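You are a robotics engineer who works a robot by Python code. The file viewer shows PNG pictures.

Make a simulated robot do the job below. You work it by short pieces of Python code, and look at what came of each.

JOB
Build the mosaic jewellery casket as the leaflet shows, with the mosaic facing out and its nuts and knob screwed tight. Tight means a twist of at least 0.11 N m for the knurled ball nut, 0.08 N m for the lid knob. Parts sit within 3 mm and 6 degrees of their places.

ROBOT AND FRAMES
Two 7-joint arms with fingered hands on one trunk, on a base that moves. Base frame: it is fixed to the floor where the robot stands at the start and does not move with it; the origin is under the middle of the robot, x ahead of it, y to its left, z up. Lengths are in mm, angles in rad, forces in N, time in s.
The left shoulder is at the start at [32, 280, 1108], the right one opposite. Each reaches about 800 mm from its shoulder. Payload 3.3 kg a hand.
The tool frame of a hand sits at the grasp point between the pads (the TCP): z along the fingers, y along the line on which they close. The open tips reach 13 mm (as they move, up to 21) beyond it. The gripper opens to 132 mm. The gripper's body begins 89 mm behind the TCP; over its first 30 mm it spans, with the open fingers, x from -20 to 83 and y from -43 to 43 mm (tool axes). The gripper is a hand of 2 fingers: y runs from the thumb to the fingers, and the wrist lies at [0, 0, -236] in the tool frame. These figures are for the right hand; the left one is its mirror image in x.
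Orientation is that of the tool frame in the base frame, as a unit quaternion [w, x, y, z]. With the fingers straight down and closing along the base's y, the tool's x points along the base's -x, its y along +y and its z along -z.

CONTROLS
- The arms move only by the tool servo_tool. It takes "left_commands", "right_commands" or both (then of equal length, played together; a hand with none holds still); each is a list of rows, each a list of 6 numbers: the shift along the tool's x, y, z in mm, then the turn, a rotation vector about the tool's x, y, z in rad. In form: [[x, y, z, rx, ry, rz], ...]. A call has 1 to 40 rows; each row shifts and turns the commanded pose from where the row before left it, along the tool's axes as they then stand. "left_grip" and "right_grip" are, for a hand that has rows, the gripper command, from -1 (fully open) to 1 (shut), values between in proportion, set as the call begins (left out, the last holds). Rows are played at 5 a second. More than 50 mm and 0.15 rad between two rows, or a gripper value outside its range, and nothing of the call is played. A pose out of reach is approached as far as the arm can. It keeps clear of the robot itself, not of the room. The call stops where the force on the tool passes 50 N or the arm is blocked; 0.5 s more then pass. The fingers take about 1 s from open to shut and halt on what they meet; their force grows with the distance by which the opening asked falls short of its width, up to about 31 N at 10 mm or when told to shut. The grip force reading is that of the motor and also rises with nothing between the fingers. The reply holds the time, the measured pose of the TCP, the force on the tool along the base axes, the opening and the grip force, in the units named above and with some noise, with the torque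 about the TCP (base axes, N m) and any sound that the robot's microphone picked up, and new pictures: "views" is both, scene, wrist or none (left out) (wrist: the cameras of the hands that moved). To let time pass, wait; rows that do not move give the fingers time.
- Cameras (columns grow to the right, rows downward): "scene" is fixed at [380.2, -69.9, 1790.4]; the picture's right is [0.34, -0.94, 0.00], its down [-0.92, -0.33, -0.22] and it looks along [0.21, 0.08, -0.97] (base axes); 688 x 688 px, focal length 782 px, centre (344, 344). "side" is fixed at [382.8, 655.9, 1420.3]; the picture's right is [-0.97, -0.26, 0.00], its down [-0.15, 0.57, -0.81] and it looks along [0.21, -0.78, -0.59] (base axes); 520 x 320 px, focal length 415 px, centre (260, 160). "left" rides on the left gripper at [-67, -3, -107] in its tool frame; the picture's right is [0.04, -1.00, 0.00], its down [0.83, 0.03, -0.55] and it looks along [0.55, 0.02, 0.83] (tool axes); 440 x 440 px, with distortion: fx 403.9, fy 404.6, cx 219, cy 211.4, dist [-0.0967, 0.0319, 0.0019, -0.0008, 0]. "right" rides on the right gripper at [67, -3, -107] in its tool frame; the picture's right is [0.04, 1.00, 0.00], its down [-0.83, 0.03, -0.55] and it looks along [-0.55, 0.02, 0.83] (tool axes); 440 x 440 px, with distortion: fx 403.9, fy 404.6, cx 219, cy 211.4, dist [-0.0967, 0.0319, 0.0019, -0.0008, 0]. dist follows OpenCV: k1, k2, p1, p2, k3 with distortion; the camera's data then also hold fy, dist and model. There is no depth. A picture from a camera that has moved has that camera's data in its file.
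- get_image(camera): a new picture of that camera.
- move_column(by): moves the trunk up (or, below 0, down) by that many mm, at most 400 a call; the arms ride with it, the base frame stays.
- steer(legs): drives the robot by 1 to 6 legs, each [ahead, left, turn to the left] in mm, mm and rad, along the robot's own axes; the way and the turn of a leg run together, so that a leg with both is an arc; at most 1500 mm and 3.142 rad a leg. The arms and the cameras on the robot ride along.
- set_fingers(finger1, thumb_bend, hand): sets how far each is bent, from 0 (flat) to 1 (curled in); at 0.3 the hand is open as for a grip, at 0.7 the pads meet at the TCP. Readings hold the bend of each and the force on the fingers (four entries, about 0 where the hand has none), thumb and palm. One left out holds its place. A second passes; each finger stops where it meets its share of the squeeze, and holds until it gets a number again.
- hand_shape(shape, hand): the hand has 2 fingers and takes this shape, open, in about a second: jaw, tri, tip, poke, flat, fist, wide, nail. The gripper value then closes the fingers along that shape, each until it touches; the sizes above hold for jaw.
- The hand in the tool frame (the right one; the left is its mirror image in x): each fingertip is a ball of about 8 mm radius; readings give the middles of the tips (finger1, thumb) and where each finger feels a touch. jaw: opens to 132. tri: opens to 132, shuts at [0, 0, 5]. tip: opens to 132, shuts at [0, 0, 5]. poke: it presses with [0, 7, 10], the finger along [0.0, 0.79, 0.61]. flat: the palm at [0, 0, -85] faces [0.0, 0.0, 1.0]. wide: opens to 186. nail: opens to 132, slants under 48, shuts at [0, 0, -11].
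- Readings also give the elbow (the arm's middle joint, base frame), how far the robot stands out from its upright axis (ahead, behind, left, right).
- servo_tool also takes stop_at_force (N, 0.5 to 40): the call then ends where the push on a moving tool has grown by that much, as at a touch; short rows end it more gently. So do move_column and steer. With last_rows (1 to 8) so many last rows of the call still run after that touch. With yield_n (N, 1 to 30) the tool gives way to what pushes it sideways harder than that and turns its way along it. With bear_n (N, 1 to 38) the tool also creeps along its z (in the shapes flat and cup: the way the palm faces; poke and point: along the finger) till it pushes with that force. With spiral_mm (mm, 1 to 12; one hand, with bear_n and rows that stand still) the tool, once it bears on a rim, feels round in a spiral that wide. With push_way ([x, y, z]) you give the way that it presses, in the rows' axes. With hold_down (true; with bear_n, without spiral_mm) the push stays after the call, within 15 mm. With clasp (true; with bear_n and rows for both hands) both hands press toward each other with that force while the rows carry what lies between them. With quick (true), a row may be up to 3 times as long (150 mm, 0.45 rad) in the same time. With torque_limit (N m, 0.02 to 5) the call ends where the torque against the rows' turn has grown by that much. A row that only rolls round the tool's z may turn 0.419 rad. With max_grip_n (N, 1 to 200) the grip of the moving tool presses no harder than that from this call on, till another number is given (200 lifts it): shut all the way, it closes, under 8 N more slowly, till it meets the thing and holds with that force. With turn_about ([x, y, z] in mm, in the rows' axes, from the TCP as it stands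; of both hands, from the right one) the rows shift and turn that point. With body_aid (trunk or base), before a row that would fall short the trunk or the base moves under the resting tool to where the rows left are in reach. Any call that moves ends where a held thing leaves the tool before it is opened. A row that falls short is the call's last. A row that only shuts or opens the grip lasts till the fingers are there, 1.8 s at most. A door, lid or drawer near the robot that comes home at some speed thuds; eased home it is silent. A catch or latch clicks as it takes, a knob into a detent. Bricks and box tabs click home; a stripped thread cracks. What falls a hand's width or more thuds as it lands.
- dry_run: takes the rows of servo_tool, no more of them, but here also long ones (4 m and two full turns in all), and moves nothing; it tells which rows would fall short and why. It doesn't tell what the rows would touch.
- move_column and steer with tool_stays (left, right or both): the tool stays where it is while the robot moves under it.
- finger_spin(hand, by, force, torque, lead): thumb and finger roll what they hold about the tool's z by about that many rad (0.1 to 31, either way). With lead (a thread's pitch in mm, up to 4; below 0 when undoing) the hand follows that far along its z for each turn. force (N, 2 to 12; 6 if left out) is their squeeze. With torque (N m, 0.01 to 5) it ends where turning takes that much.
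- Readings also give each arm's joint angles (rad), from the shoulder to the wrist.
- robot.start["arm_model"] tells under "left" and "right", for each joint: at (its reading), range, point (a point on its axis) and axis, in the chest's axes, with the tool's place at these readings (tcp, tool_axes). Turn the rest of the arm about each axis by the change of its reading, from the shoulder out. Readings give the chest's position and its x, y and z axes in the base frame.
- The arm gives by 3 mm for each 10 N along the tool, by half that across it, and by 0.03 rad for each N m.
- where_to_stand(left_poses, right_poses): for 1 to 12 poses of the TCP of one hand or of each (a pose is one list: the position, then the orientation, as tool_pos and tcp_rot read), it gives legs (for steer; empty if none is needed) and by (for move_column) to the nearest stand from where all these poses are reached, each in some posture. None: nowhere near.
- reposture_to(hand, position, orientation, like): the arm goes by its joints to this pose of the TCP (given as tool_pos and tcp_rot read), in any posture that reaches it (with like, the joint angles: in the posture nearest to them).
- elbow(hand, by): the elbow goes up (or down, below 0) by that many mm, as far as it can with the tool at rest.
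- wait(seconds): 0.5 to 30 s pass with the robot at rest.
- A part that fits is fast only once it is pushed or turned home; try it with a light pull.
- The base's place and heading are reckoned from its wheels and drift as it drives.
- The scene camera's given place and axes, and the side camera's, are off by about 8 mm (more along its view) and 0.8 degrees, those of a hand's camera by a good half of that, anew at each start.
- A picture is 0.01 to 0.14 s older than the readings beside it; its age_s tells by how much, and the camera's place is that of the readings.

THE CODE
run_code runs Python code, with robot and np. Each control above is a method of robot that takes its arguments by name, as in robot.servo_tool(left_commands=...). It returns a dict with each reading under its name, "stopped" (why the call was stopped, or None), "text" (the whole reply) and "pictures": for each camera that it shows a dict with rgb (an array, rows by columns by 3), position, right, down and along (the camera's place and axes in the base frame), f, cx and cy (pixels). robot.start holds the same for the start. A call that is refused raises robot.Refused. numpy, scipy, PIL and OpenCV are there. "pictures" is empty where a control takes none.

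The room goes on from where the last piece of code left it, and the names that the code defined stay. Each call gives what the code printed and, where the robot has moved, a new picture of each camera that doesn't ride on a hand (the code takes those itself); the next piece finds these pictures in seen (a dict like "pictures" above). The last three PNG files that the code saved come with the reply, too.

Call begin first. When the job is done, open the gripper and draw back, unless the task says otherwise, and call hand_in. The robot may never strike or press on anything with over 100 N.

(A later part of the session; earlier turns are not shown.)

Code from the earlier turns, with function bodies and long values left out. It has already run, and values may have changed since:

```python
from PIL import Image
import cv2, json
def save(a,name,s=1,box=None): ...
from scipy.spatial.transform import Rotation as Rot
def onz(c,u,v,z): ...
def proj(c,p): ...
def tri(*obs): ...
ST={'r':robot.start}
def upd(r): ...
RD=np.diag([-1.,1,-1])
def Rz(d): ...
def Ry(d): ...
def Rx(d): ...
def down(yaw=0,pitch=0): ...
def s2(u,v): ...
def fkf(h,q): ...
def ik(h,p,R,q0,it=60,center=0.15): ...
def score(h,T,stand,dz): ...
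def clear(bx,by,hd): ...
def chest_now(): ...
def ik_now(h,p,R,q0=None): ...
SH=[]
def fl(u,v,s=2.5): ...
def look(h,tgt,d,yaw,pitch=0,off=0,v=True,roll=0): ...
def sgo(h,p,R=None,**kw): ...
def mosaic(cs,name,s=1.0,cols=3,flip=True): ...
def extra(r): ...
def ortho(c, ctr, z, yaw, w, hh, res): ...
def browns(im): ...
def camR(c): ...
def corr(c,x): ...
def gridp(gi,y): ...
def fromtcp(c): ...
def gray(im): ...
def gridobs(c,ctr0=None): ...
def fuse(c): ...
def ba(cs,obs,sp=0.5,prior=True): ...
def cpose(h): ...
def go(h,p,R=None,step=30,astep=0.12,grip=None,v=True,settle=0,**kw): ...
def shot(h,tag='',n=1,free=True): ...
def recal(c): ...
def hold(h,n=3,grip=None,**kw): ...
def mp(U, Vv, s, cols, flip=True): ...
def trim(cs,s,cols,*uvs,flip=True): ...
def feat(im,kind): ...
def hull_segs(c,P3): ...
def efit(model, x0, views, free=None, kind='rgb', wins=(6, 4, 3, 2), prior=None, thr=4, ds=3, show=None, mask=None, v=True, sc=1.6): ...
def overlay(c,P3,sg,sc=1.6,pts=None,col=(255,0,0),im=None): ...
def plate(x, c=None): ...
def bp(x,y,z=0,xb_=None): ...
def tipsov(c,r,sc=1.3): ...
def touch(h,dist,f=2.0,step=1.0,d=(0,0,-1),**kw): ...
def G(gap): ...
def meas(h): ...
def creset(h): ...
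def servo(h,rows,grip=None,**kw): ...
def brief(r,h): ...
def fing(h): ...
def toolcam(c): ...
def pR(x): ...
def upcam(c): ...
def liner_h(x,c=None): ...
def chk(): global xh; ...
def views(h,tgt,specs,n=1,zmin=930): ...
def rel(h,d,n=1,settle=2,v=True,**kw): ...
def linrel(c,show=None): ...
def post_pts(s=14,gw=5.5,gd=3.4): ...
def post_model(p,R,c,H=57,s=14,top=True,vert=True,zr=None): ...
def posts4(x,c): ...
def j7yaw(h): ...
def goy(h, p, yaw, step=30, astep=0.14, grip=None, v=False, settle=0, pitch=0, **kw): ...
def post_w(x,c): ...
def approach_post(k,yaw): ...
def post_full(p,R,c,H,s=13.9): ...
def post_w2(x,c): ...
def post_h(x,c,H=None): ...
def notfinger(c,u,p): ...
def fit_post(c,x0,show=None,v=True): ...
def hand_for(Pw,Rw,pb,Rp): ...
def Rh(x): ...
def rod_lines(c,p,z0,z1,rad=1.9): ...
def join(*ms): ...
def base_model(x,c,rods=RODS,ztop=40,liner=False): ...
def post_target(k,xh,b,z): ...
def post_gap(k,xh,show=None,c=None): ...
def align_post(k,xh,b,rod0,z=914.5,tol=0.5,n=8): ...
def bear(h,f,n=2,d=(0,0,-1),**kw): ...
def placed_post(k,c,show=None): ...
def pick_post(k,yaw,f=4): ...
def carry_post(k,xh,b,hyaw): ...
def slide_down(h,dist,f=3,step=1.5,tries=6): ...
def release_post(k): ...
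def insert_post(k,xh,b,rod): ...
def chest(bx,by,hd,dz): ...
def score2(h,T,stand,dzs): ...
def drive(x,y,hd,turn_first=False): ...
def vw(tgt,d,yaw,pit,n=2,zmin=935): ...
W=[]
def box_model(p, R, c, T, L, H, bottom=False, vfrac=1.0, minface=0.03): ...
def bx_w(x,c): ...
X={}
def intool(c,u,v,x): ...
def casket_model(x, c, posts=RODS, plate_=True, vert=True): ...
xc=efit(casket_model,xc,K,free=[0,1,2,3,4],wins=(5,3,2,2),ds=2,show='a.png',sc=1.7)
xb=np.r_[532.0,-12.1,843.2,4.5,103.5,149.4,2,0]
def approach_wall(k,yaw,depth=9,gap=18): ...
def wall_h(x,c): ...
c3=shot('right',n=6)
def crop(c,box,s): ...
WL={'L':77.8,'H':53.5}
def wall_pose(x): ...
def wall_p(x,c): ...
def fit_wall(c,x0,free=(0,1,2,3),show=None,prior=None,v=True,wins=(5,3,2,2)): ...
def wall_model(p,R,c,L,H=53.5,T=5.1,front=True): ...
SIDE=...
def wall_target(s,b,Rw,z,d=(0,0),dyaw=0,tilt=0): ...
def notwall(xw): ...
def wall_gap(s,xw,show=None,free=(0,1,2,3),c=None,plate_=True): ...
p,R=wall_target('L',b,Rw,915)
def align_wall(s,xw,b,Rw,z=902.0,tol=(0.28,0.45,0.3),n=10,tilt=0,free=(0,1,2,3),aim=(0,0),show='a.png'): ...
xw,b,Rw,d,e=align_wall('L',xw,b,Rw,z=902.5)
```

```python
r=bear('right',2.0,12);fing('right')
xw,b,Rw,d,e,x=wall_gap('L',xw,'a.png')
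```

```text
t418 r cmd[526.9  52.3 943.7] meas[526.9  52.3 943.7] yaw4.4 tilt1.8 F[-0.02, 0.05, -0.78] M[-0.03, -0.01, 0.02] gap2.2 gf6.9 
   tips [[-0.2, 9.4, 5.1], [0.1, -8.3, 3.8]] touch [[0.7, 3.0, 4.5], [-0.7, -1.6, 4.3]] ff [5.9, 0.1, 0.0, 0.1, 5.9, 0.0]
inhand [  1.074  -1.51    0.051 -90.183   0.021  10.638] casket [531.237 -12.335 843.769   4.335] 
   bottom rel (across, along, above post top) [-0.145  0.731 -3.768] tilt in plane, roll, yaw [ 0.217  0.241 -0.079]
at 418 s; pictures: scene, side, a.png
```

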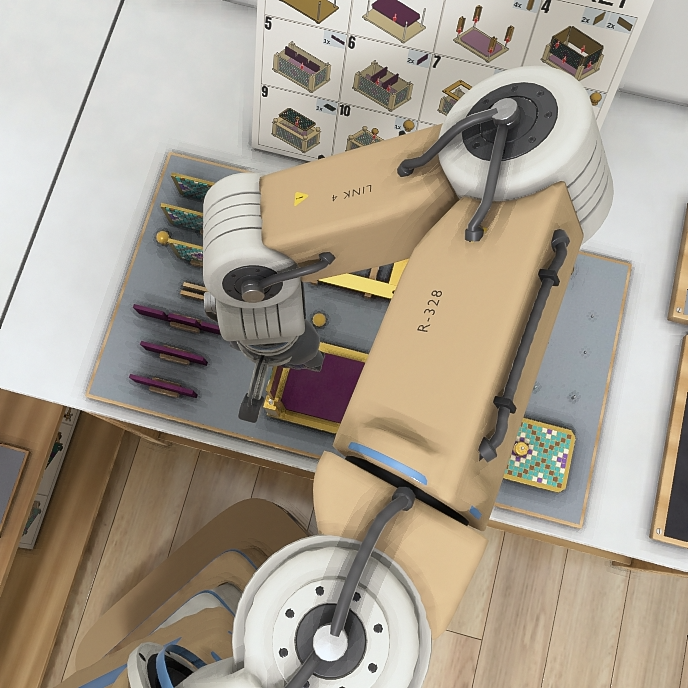

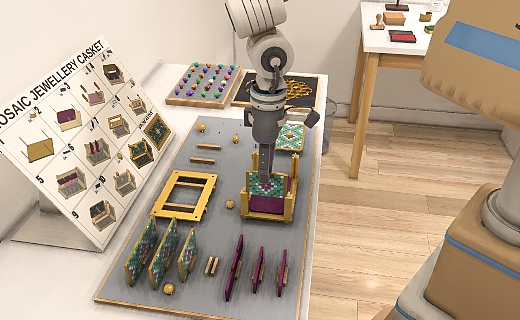

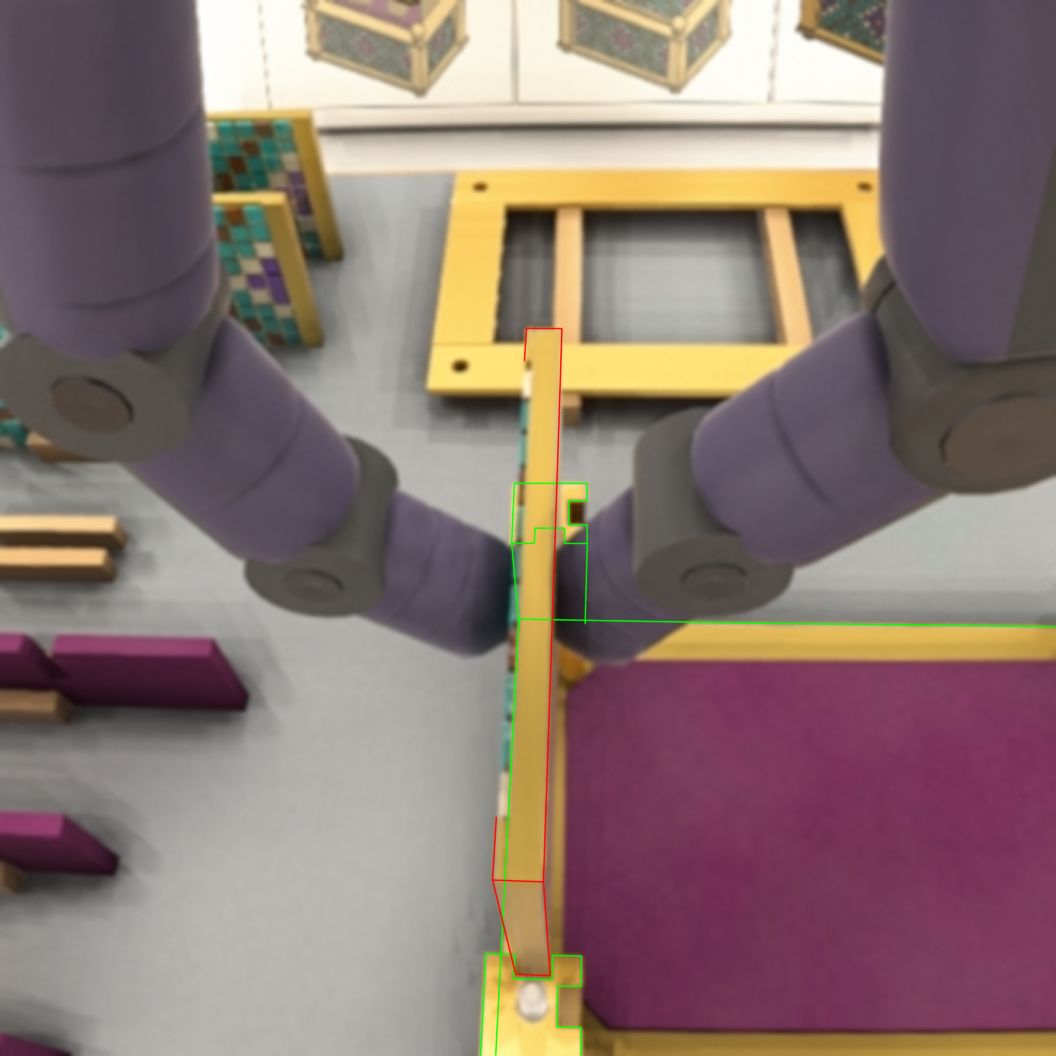

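```python
rel('right',Rz(4.5)@[-0.4,0.1,-4],2,v=False)
ok=slide_down('right',45,3,2);xw,b,Rw,d,e,x=wall_gap('L',xw)
r=bear('right',2.5,12);fing('right')
xw,b,Rw,d,e,x=wall_gap('L',xw,'a.png')
```

```text
t424 r cmd[526.8  52.1 895. ] meas[526.8  50.9 895.2] yaw4.5 tilt1.5 F[0.2, 0.2, -0.2] M[-0.01, 0.01, -0.01] gap2.2 gf6.6 
inhand [  1.085   0.551  -0.596 -89.702   0.021  10.638] casket [532.089 -12.566 844.127   4.372] 
   bottom rel (across, along, above post top) [ -0.619   0.321 -52.685] tilt in plane, roll, yaw [0.984 1.841 0.468]
t427 r cmd[526.2  51.1 893.2] meas[526.2  51.1 893.2] yaw4.4 tilt1.5 F[-0.48, 0.03, 1.74] M[-0.02, -0.01, -0.01] gap2.2 gf6.5 
   tips [[-0.2, 9.4, 5.1], [0.1, -8.3, 3.8]] touch [[0.1, 3.4, 5.3], [0.0, -1.8, 3.9]] ff [6.3, 0.1, 0.0, 0.0, 6.3, 0.1]
inhand [  1.04    0.923   0.163 -89.665   0.021  10.638] casket [531.221 -12.816 844.042   4.271] 
   bottom rel (across, along, above post top) [ -0.939  -0.049 -54.6  ] tilt in plane, roll, yaw [0.18  2.185 0.495]
at 427 s; pictures: scene, side, a.png
```

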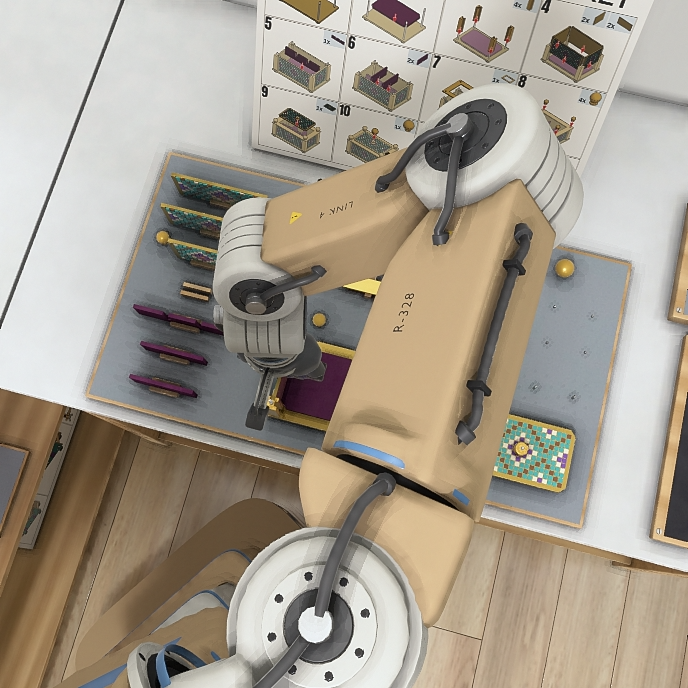

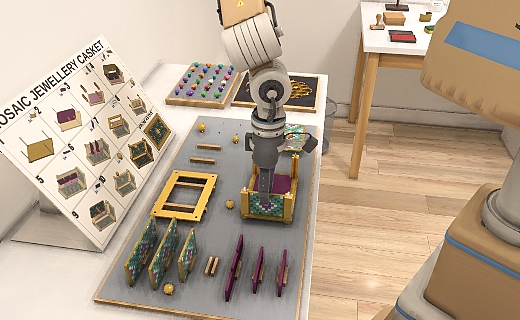

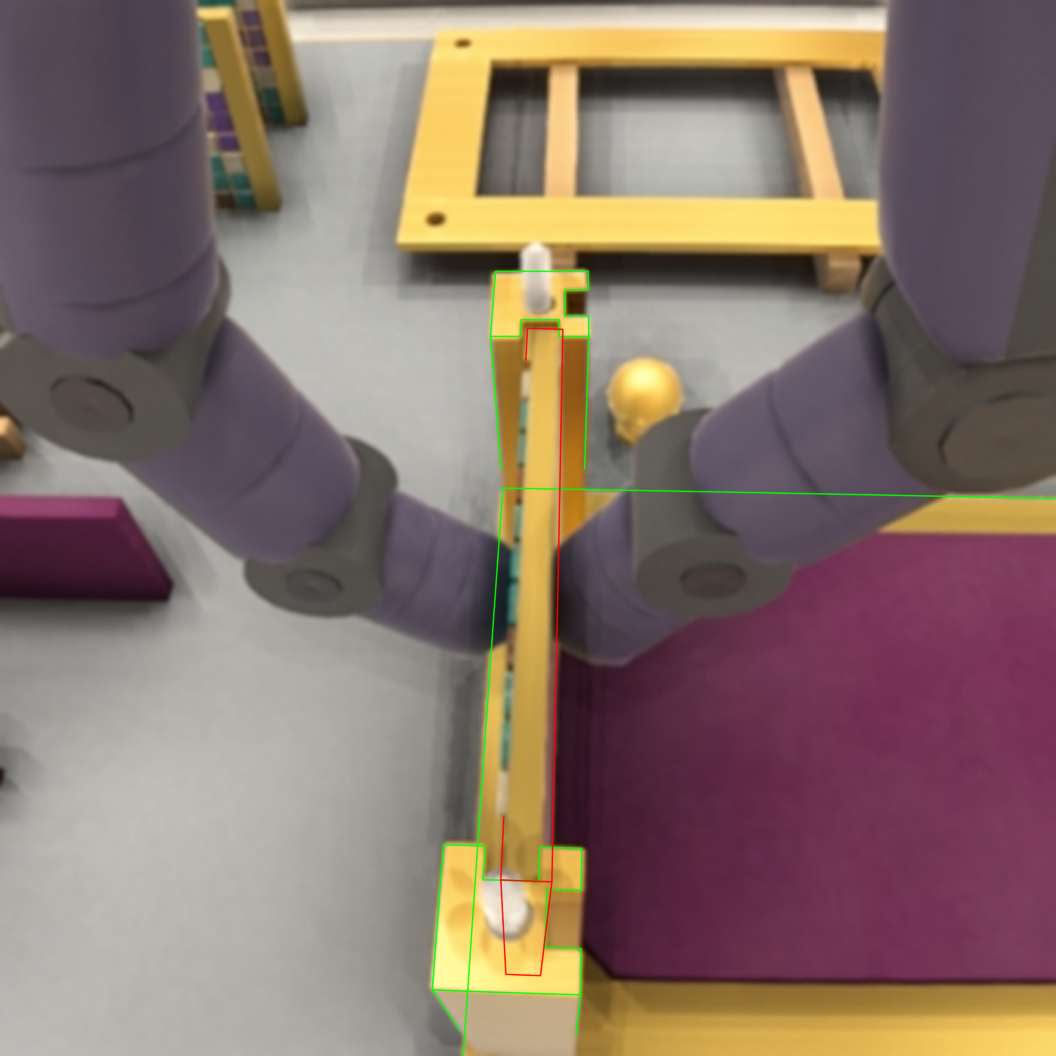

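```python
WL['H']=54.6
def release_wall():
    servo('right',[[0]*6]*4,grip=G(18));rel('right',[0,0,20],4,v=False);rel('right',[0,0,55],3,v=False)
release_wall()
def pick_wall(k,yaw,L,f=7,depth=9):
    WL['L']=L
    c2,y=approach_wall(k,yaw,depth)
    x0=[0.5,0,0,4.5-yaw,0,depth+0.5]
    for i in range(3):
        c3=shot('right',n=3);xw,b,Rw=fit_wall(c3,x0,free=(0,3,4,5),prior=[2,2,2,0.3 if L>100 else 1])
        if abs(xw[0]-0.6)<0.7 and abs(xw[4])<1.0:break
        rel('right',c3['Rt']@RD@np.array([xw[4],xw[0]-0.6,0])*0.8,v=False)
    x_pre=xw.copy()
    r=hold('right',12,grip=1,max_grip_n=f);fing('right')
    fr=range(6) if L<100 else (0,3,5)
    xw,b,Rw=fit_wall(shot('right',n=3),xw,free=fr)
    rel('right',[0,0,12],6,stop_at_force=8);rel('right',[0,0,60],6);fing('right')
    return fit_wall(shot('right',n=3),xw,free=fr,show='b.png')
xw,b,Rw=pick_wall('shortA',94.5,77.8)
p,R=wall_target('R',b,Rw,925);print(ik_now('right',p,R,ST['r']['right_joint angles']))
```

```text
fit [632.923 201.714 884.876   4.658   4.257  77.693  55.   ] n [197] med res 0.15
t437 r cmd[633.1 201.7 881.1] meas[633.5 202.4 882.2] yaw94.6 tilt0.5 F[0.04, -0.1, -0.35] M[-0.02, -0.02, 0.0] gap19.4 gf0.1 
fit [633.03  201.971 884.876   4.552   4.257  77.693  55.   ] n [238] med res 0.41
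in tool [ 0.149  0.36  -3.003]
   tips [[-0.2, 16.7, 5.1], [0.6, -18.3, 5.4]] touch None ff [0.1, 0.0, 0.1, 0.0, 0.0, 0.0]
fit [  0.867   0.      0.    -89.944  -0.133   8.303] n [317] med res 0.29
   top [-0.133  0.867  3.303] bottom [ -0.133   0.867 -51.297]
t441 r cmd[633.1 201.7 881.1] meas[633.5 202.4 882.2] yaw94.6 tilt0.4 F[-0.05, -0.28, 0.14] M[0.02, 0.01, -0.03] gap2.4 gf7.1 
   tips [[-0.2, 9.0, 4.7], [0.0, -7.4, 3.6]] touch [[0.0, 2.5, 5.5], [0.2, -2.6, 3.6]] ff [6.3, 0.0, 0.0, 0.1, 6.3, 0.0]
fit [  1.067  -0.228   0.492 -89.455  -0.506   9.603] n [291] med res 0.29
   top [-0.423  1.105  4.607] bottom [ -0.892   0.888 -49.99 ]
t443 r cmd[633.  201.6 893. ] meas[632.4 201.3 892.1] yaw94.6 tilt0.5 F[0.08, 0.2, -0.35] M[0.0, -0.01, 0.02] gap2.4 gf7.2 
t444 r cmd[633.1 201.7 952.8] meas[633.9 201.9 952. ] yaw94.6 tilt0.2 F[-0.27, 0.03, -0.31] M[0.01, 0.0, 0.01] gap2.4 gf7.3 
   tips [[-0.2, 9.0, 4.7], [0.0, -7.4, 3.6]] touch [[-0.2, 3.2, 4.8], [0.0, -2.2, 4.3]] ff [6.1, 0.0, 0.0, 0.1, 6.3, 0.1]
fit [  1.111  -1.502   0.193 -90.196  -0.312   9.238] n [289] med res 0.26
   top [-0.281  1.353  4.235] bottom [ -0.464  -0.079 -50.345]
(array([ 0.889,  1.733, -1.394,  2.433, -1.18 , -0.297, -1.508]), np.float64(1.7053025658242404e-13), np.float64(0.08069028960566804), array([   3.996, -572.341,   16.801]))
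at 445 s; pictures: scene, side, b.png
```

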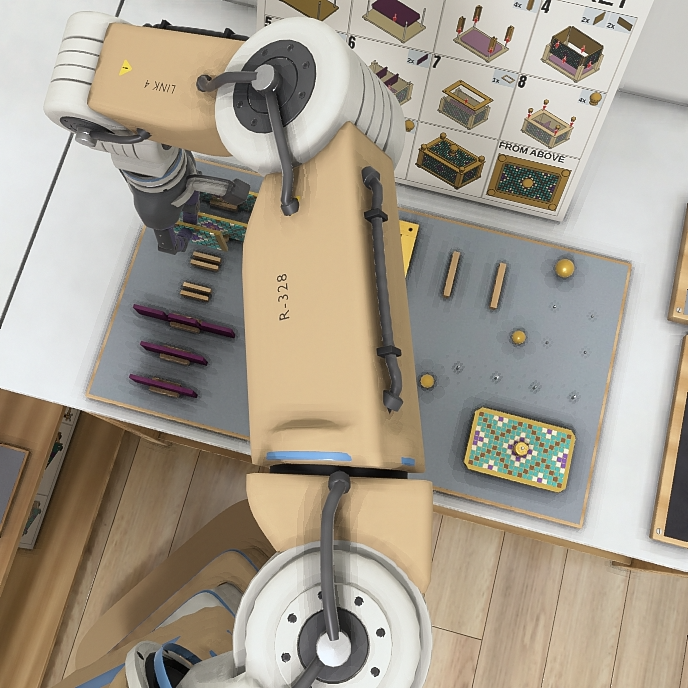

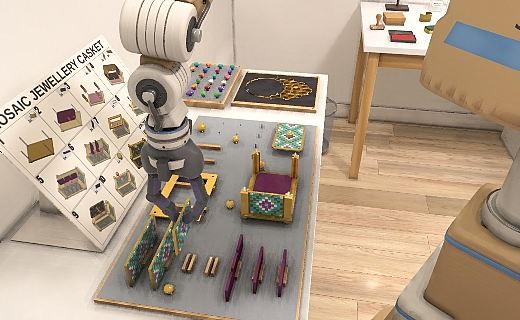

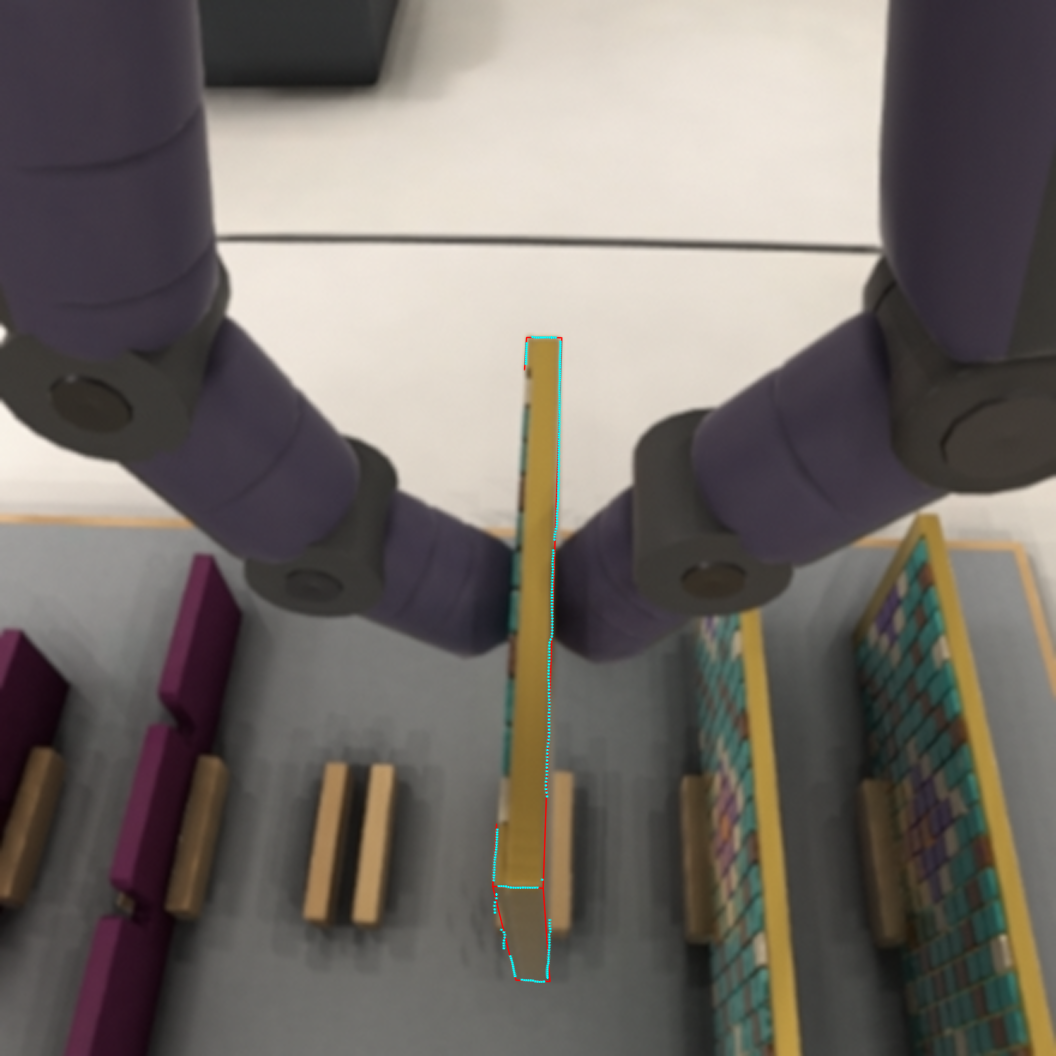

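```python
def column(by):
    r=upd(robot.move_column(by=by));creset('right');print('column',r['stopped'],r['chest position']);return r
goy('right',[590,60,965],140,step=20,astep=0.1)
column(45)
go('right',[560,-20,978],down(184.5),step=20,astep=0.1,v=False)
p,R=wall_target('R',b,Rw,922);sgo('right',p,R,step=15,astep=0.05,settle=2)
xw,b,Rw,d,e,x=wall_gap('R',xw,'a.png',free=range(6));print(ST['r']['right_joint angles'])
```

```text
column None [77.0, 27.9, 1395.6]
t451 r cmd[537.2 -77.  972.4] meas[537.9 -77.6 972.4] yaw-175.1 tilt1.4 F[0.08, 0.21, -0.91] M[-0.01, 0.01, -0.05] gap2.4 gf7.1 
inhand [  1.278  -1.347   0.022 -89.92   -0.167   8.951] casket [532.286 -12.262 843.288   4.374] 
   bottom rel (across, along, above post top) [-0.826 -0.395 22.581] tilt in plane, roll, yaw [0.239 0.038 0.488]
[0.82, 1.655, -1.553, 2.297, -0.97, -0.41, -1.644]
at 451 s; pictures: scene, side, a.png
```

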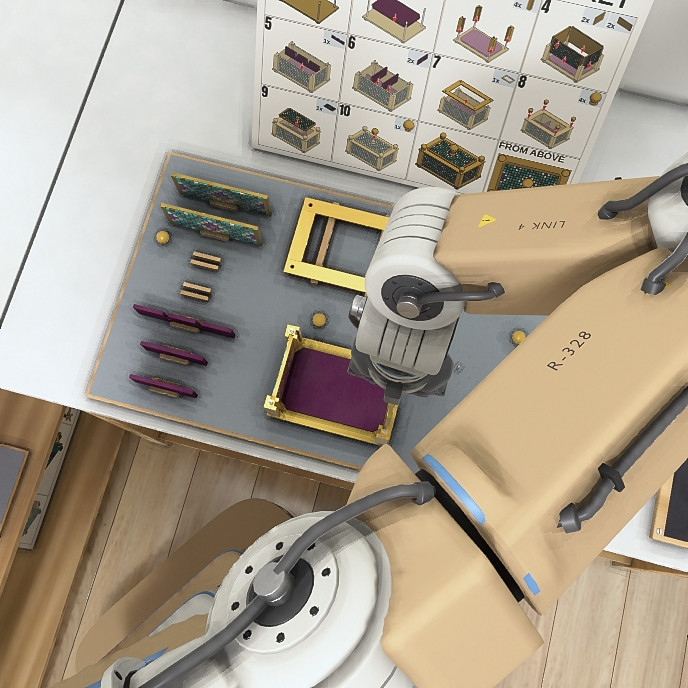

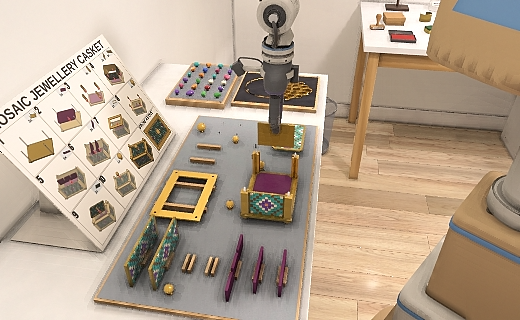

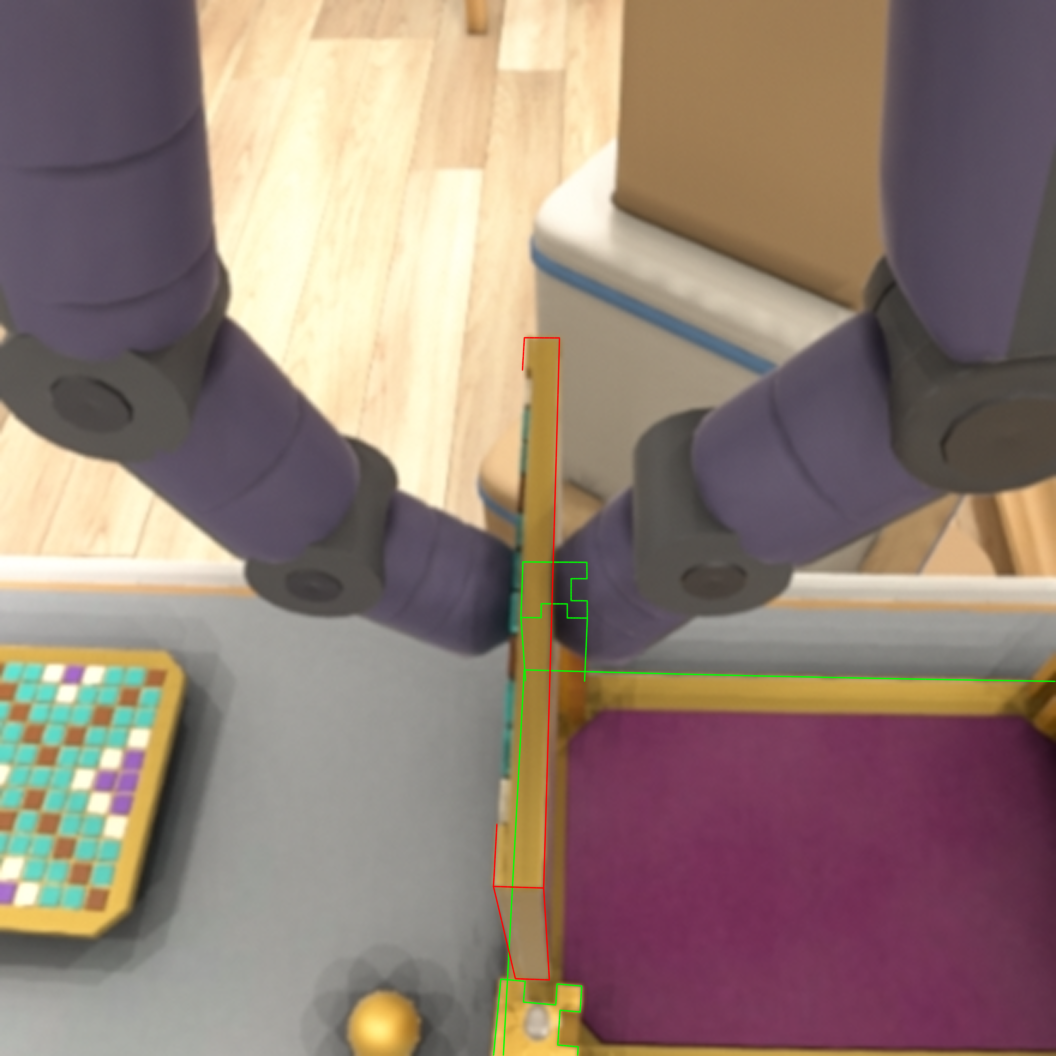

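```python
xw[3]=-90.12;xw[5]=9.2;xw[4]=-0.3
xw,b,Rw,d,e=align_wall('R',xw,b,Rw,z=901.5,free=(0,1,2))
r=bear('right',2.0,12);fing('right')
xw,b,Rw,d,e,x=wall_gap('R',xw,'a.png',free=(0,1,2))
```

```text
inhand [  1.163  -1.76    0.06  -90.12   -0.3     9.2  ] casket [531.884 -13.035 844.452   4.301] 
   bottom rel (across, along, above post top) [ 1.739 -0.828  0.535] tilt in plane, roll, yaw [-0.041 -0.433  0.357]
inhand [  1.487  -3.051   0.402 -90.12   -0.3     9.2  ] casket [533.037 -12.997 844.107   4.235] 
   bottom rel (across, along, above post top) [ 1.885 -0.604  1.184] tilt in plane, roll, yaw [-0.528 -1.309 -0.109]
inhand [  1.447  -4.202   0.741 -90.12   -0.3     9.2  ] casket [532.161 -13.213 843.277   4.458] 
   bottom rel (across, along, above post top) [ 1.724 -0.36   2.117] tilt in plane, roll, yaw [-0.523 -1.322 -0.274]
inhand [  1.527  -3.569  -0.051 -90.12   -0.3     9.2  ] casket [532.082 -13.156 843.942   4.298] 
   bottom rel (across, along, above post top) [-0.701  0.37   2.337] tilt in plane, roll, yaw [ 0.69   0.51  -0.241]
inhand [  1.535  -3.611   0.023 -90.12   -0.3     9.2  ] casket [532.196 -12.736 843.918   4.42 ] 
   bottom rel (across, along, above post top) [-0.291  0.468  1.595] tilt in plane, roll, yaw [ 0.016 -0.348  0.01 ]
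inhand [  1.53   -3.63   -0.086 -90.12   -0.3     9.2  ] casket [532.174 -12.701 843.914   4.423] 
   bottom rel (across, along, above post top) [-0.275  0.501  1.593] tilt in plane, roll, yaw [ 0.119 -0.374  0.   ]
inhand [  1.418  -3.183  -0.104 -90.12   -0.3     9.2  ] casket [532.12  -13.099 845.325   4.443] 
   bottom rel (across, along, above post top) [-0.733  0.747  0.595] tilt in plane, roll, yaw [ 0.167  0.616 -0.023]
inhand [  1.403  -3.167   0.152 -90.12   -0.3     9.2  ] casket [531.714 -12.445 844.004   4.465] 
   bottom rel (across, along, above post top) [-0.468 -0.584  1.385] tilt in plane, roll, yaw [-0.331  0.051 -0.029]
inhand [  1.412  -3.114  -0.079 -90.12   -0.3     9.2  ] casket [531.892 -12.682 843.356   4.486] 
   bottom rel (across, along, above post top) [-1.73   0.097  2.564] tilt in plane, roll, yaw [ 0.346  0.292 -0.148]
inhand [  1.412  -3.142  -0.095 -90.12   -0.3     9.2  ] casket [531.903 -13.117 843.942   4.575] 
   bottom rel (across, along, above post top) [-0.685  0.562  1.607] tilt in plane, roll, yaw [-0.01   0.141 -0.136]
t464 r cmd[537.6 -78.5 945. ] meas[537.6 -78.5 945. ] yaw-175.5 tilt3.2 F[0.08, 0.09, -0.61] M[0.01, 0.03, 0.01] gap2.2 gf7.3 
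   tips [[-0.2, 9.0, 4.7], [0.0, -7.4, 3.6]] touch [[-0.2, 3.5, 4.5], [0.0, -2.3, 3.5]] ff [6.3, 0.1, 0.0, 0.1, 6.4, 0.0]
inhand [  1.348  -4.224   0.219 -90.12   -0.3     9.2  ] casket [533.242 -13.336 843.484   4.379] 
   bottom rel (across, along, above post top) [-0.067  0.067 -4.7  ] tilt in plane, roll, yaw [-0.293 -0.968  0.034]
at 464 s; pictures: scene, side, a.png
```

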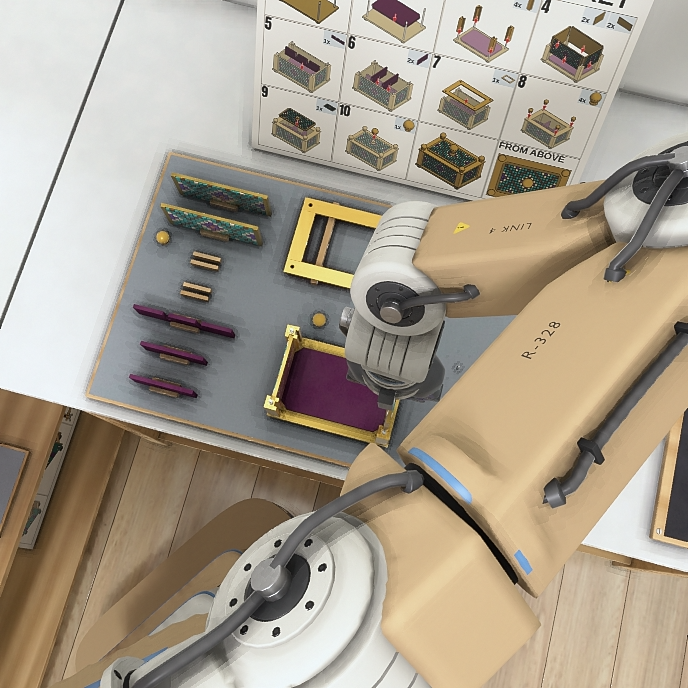

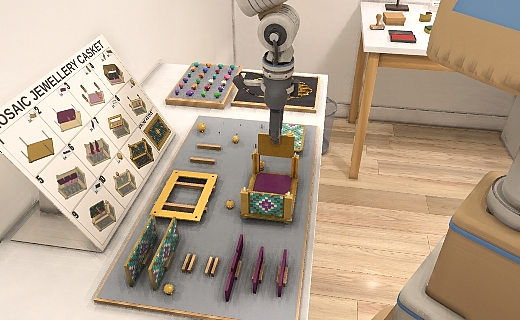

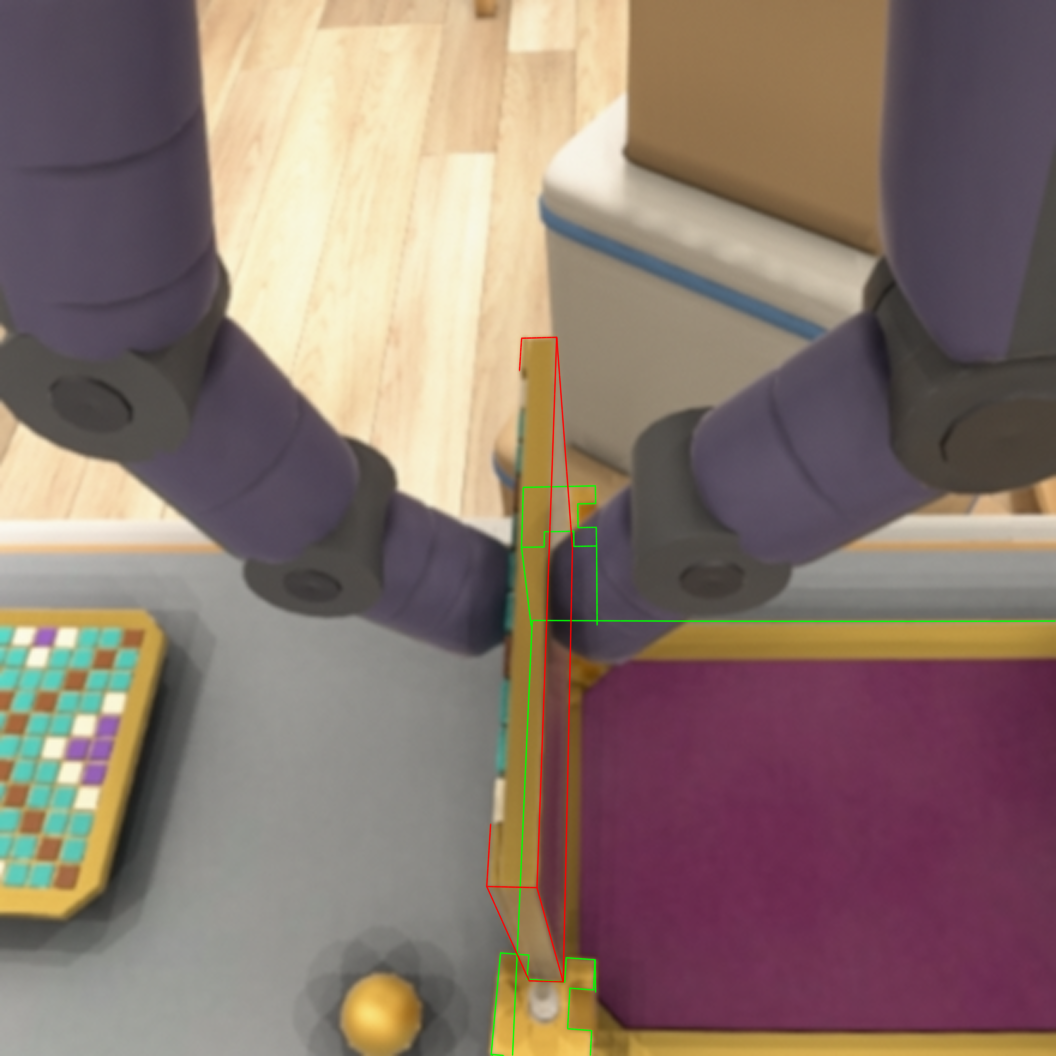

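```python
def finish_wall(s,xw,d,e):
    Rc=Rz(xb[3]+SIDE[s][1]);top=np.array([d[0]+45*np.radians(e[1]),d[1]-45*np.radians(e[0])])
    rel('right',Rc@np.r_[-top*0.8,-4],2,v=False)
    ok=slide_down('right',55.9+d[2]-4-3,3,2)
    r=bear('right',2.5,12);fing('right')
    return wall_gap(s,xw,'a.png',free=(0,2))
xw,b,Rw,d,e,x=finish_wall('R',xw,d,e)
```

```text
t470 r cmd[537.4 -76.9 897.6] meas[537.2 -76.3 898.2] yaw-175.5 tilt3.2 F[-1.2, -1.3, 0.2] M[0.0, 0.03, 0.0] gap1.2 gf7.2 
t473 r cmd[538.6 -77.1 893.7] meas[538.6 -77.1 893.7] yaw-175.5 tilt3.2 F[-1.48, -0.37, 0.67] M[0.01, 0.01, 0.03] gap1.2 gf6.5 
   tips [[-0.5, 8.0, 4.9], [0.3, -8.6, 4.8]] touch [[0.2, 3.7, 5.4], [0.0, -2.0, 4.4]] ff [6.4, 0.1, 0.0, 0.1, 6.4, 0.0]
inhand [  0.725  -4.224  -0.348 -90.12   -0.3     9.2  ] casket [533.123 -12.912 843.165   4.367] 
   bottom rel (across, along, above post top) [  1.339  -0.756 -55.693] tilt in plane, roll, yaw [ 0.189 -0.987  0.037]
at 473 s; pictures: scene, side, a.png
```

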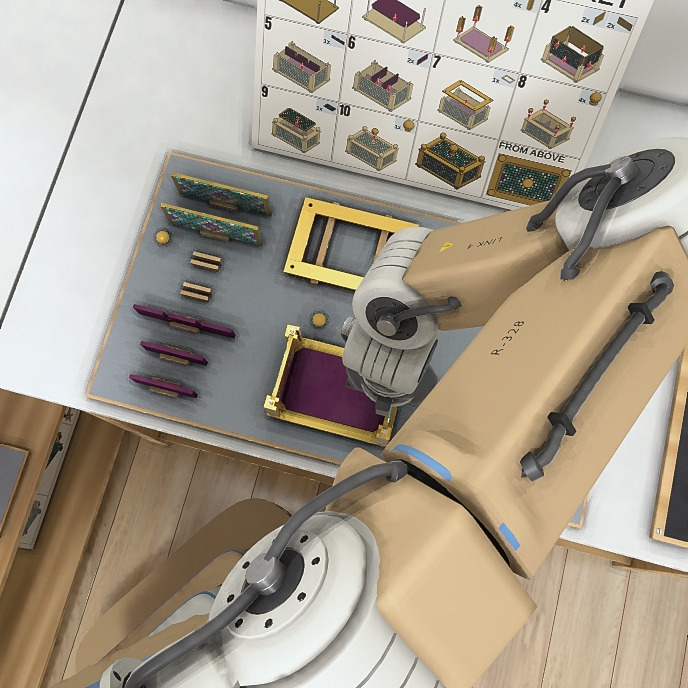

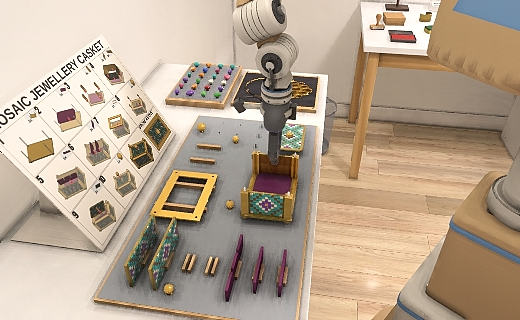

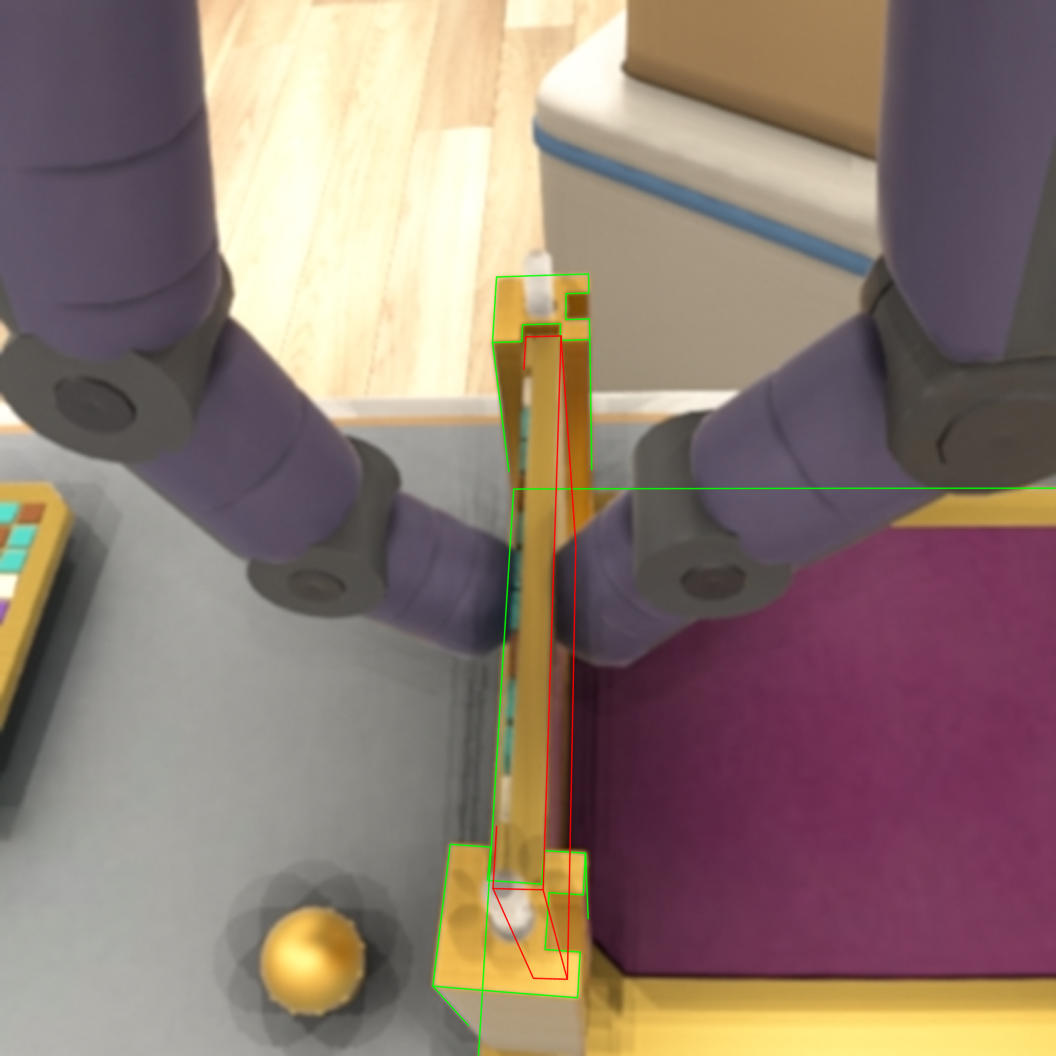

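```python
release_wall()
goy('right',[590,60,1000],110);column(-60)
def pick_long(k,yaw,L,roll=-3,f=7,depth=9,H=54.6,T=None):
    WL['L']=L;WL['H']=H;x=X[k].copy()
    goy('right',[x[0],x[1],x[2]+75],yaw,grip=G(18))
    Rwh=Rx(roll)@Rz(x[3]-yaw)
    def tgt(x,dz): return hand_for(x[:3]+[0,0,dz-depth],Rz(x[3]),np.array([0,0.6,-5]),Rwh)
    go('right',*tgt(x,55),step=15,settle=2,v=False);c=shot('right',n=2)
    y=efit(bx_w,x,[c],free=[0,1,3],wins=(5,3,2,2),ds=2,mask=notfinger,thr=2)
    x[:2]=(x[:2]+y[:2])/2
    go('right',*tgt(x,25),step=10,v=False)
    r=go('right',*tgt(x,0),step=4,settle=2,stop_at_force=3);fing('right')
    return x
xk=pick_long('longB',94.5,123.5) if False else None
X['longB'][2]=885.3;X['longA'][2]=885.3
xk=pick_long('longB',94.5,123.5)
c3=shot('right',n=3);xw,b,Rw=fit_wall(c3,[0.6,-3,0,-90,0,9],free=(0,1,3,4,5),prior=[2,2,2,2,0.4],show='a.png')
y=efit(lambda x,c:wall_model(x[:3],Rz(x[3]),c,x[4],54.6),np.r_[X['longB'][:4],123],[W[0],W[3],W[4]],wins=(3,2,2),ds=1.5,thr=2)
y=efit(lambda x,c:wall_model(x[:3],Rz(x[3]),c,x[4],54.6),np.r_[X['shortA'][:4],78],[W[0],W[3],W[4]],wins=(3,2,2),ds=1.5,thr=2)
```

```text
column None [76.3, 28.4, 1336.7]
fit [675.094 205.298 885.3     4.753   4.242 122.646  55.   ] n [221] med res 0.32
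t487 r cmd[675.9 205.4 881. ] meas[675.6 207.2 880.1] yaw94.5 tilt3.0 F[0.54, -0.17, -0.07] M[0.01, -0.01, -0.02] gap18.7 gf0.0 
   tips [[-0.3, 17.1, 5.3], [0.1, -18.3, 6.0]] touch None ff [0.0, 0.0, 0.0, 0.1, 0.0, 0.0]
fit [  0.361  -2.261   0.    -88.89    0.043   9.396] n [196] med res 0.65
   top [0.043 0.732 4.389] bottom [  0.043  -1.422 -50.169]
fit [674.68  204.098 884.742   4.548 122.228] n [222, 250, 298] med res 0.31
fit [632.506 201.756 884.969   4.818  78.403] n [193, 153, 198] med res 0.25
at 487 s; pictures: scene, side, a.png
```

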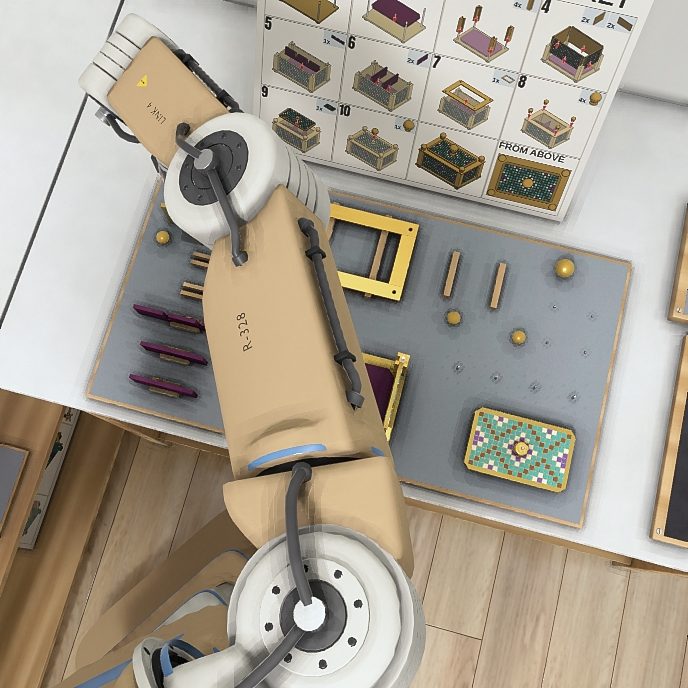

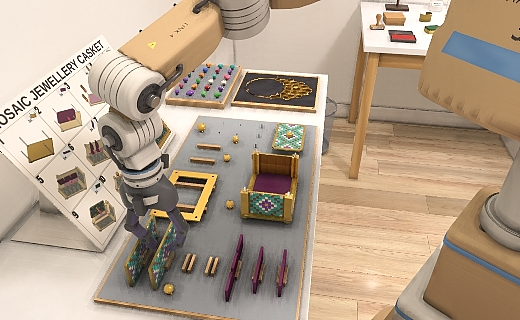

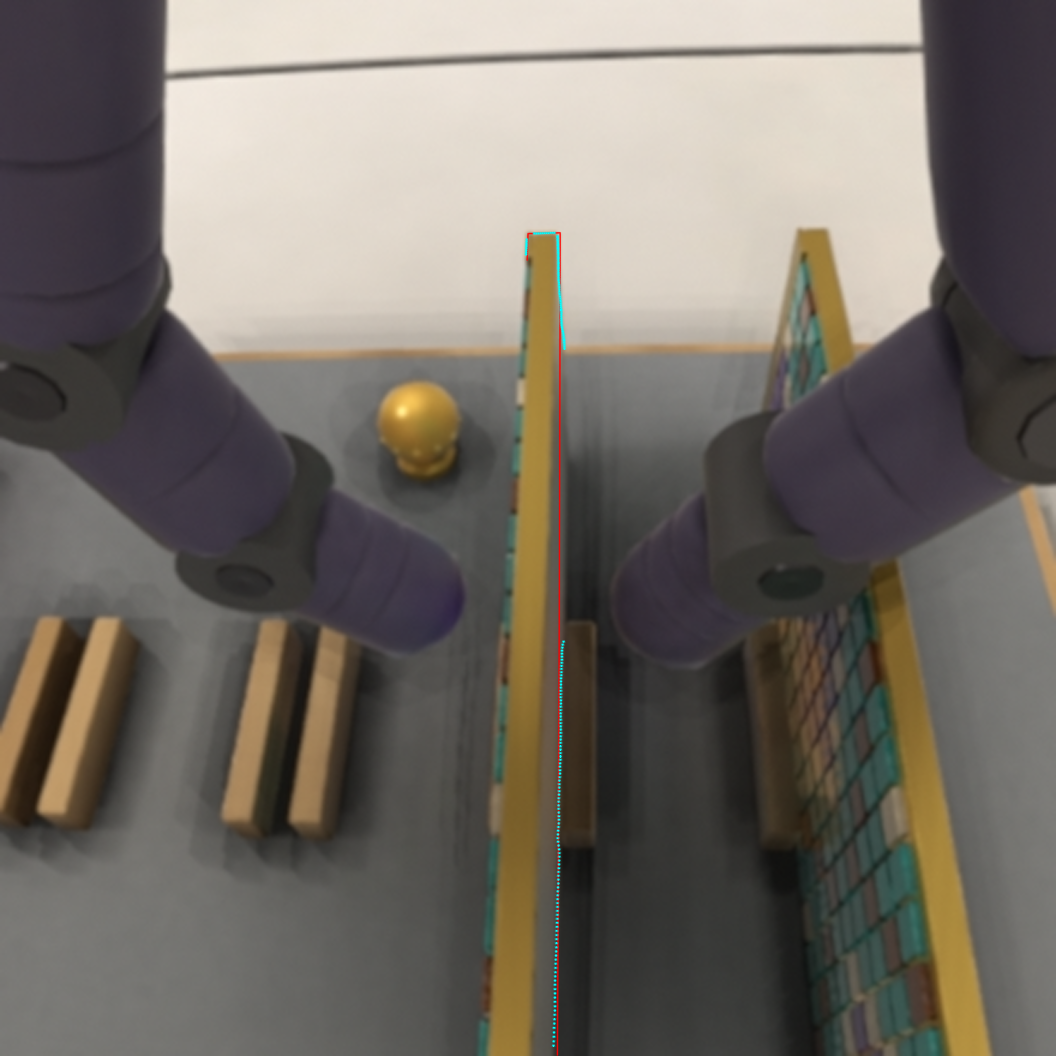

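```python
sc=seen['scene'];sd=seen['side']
print(onz(sc,454,317,841.5),onz(sc,518.5,337.5,841.5),onz(sc,427,381,841.5),tri((sc,454,317),(sd,227,157)))
a=np.array(Image.fromarray(sc['rgb']).crop((360,230,600,450)).resize((960,880),Image.LANCZOS))
b_=np.array(Image.fromarray(sd['rgb']).crop((180,110,320,238)).resize((962,880),Image.LANCZOS))
save(np.hstack([a,b_]),'a.png',0.9)
```

```text
[ 665.013 -114.788  841.5  ] [ 666.88  -198.661  841.5  ] [ 576.193 -108.465  841.5  ] (array([ 669.432, -114.907,  833.55 ]), [2.0, 2.0])
at 487 s; pictures: a.png
```

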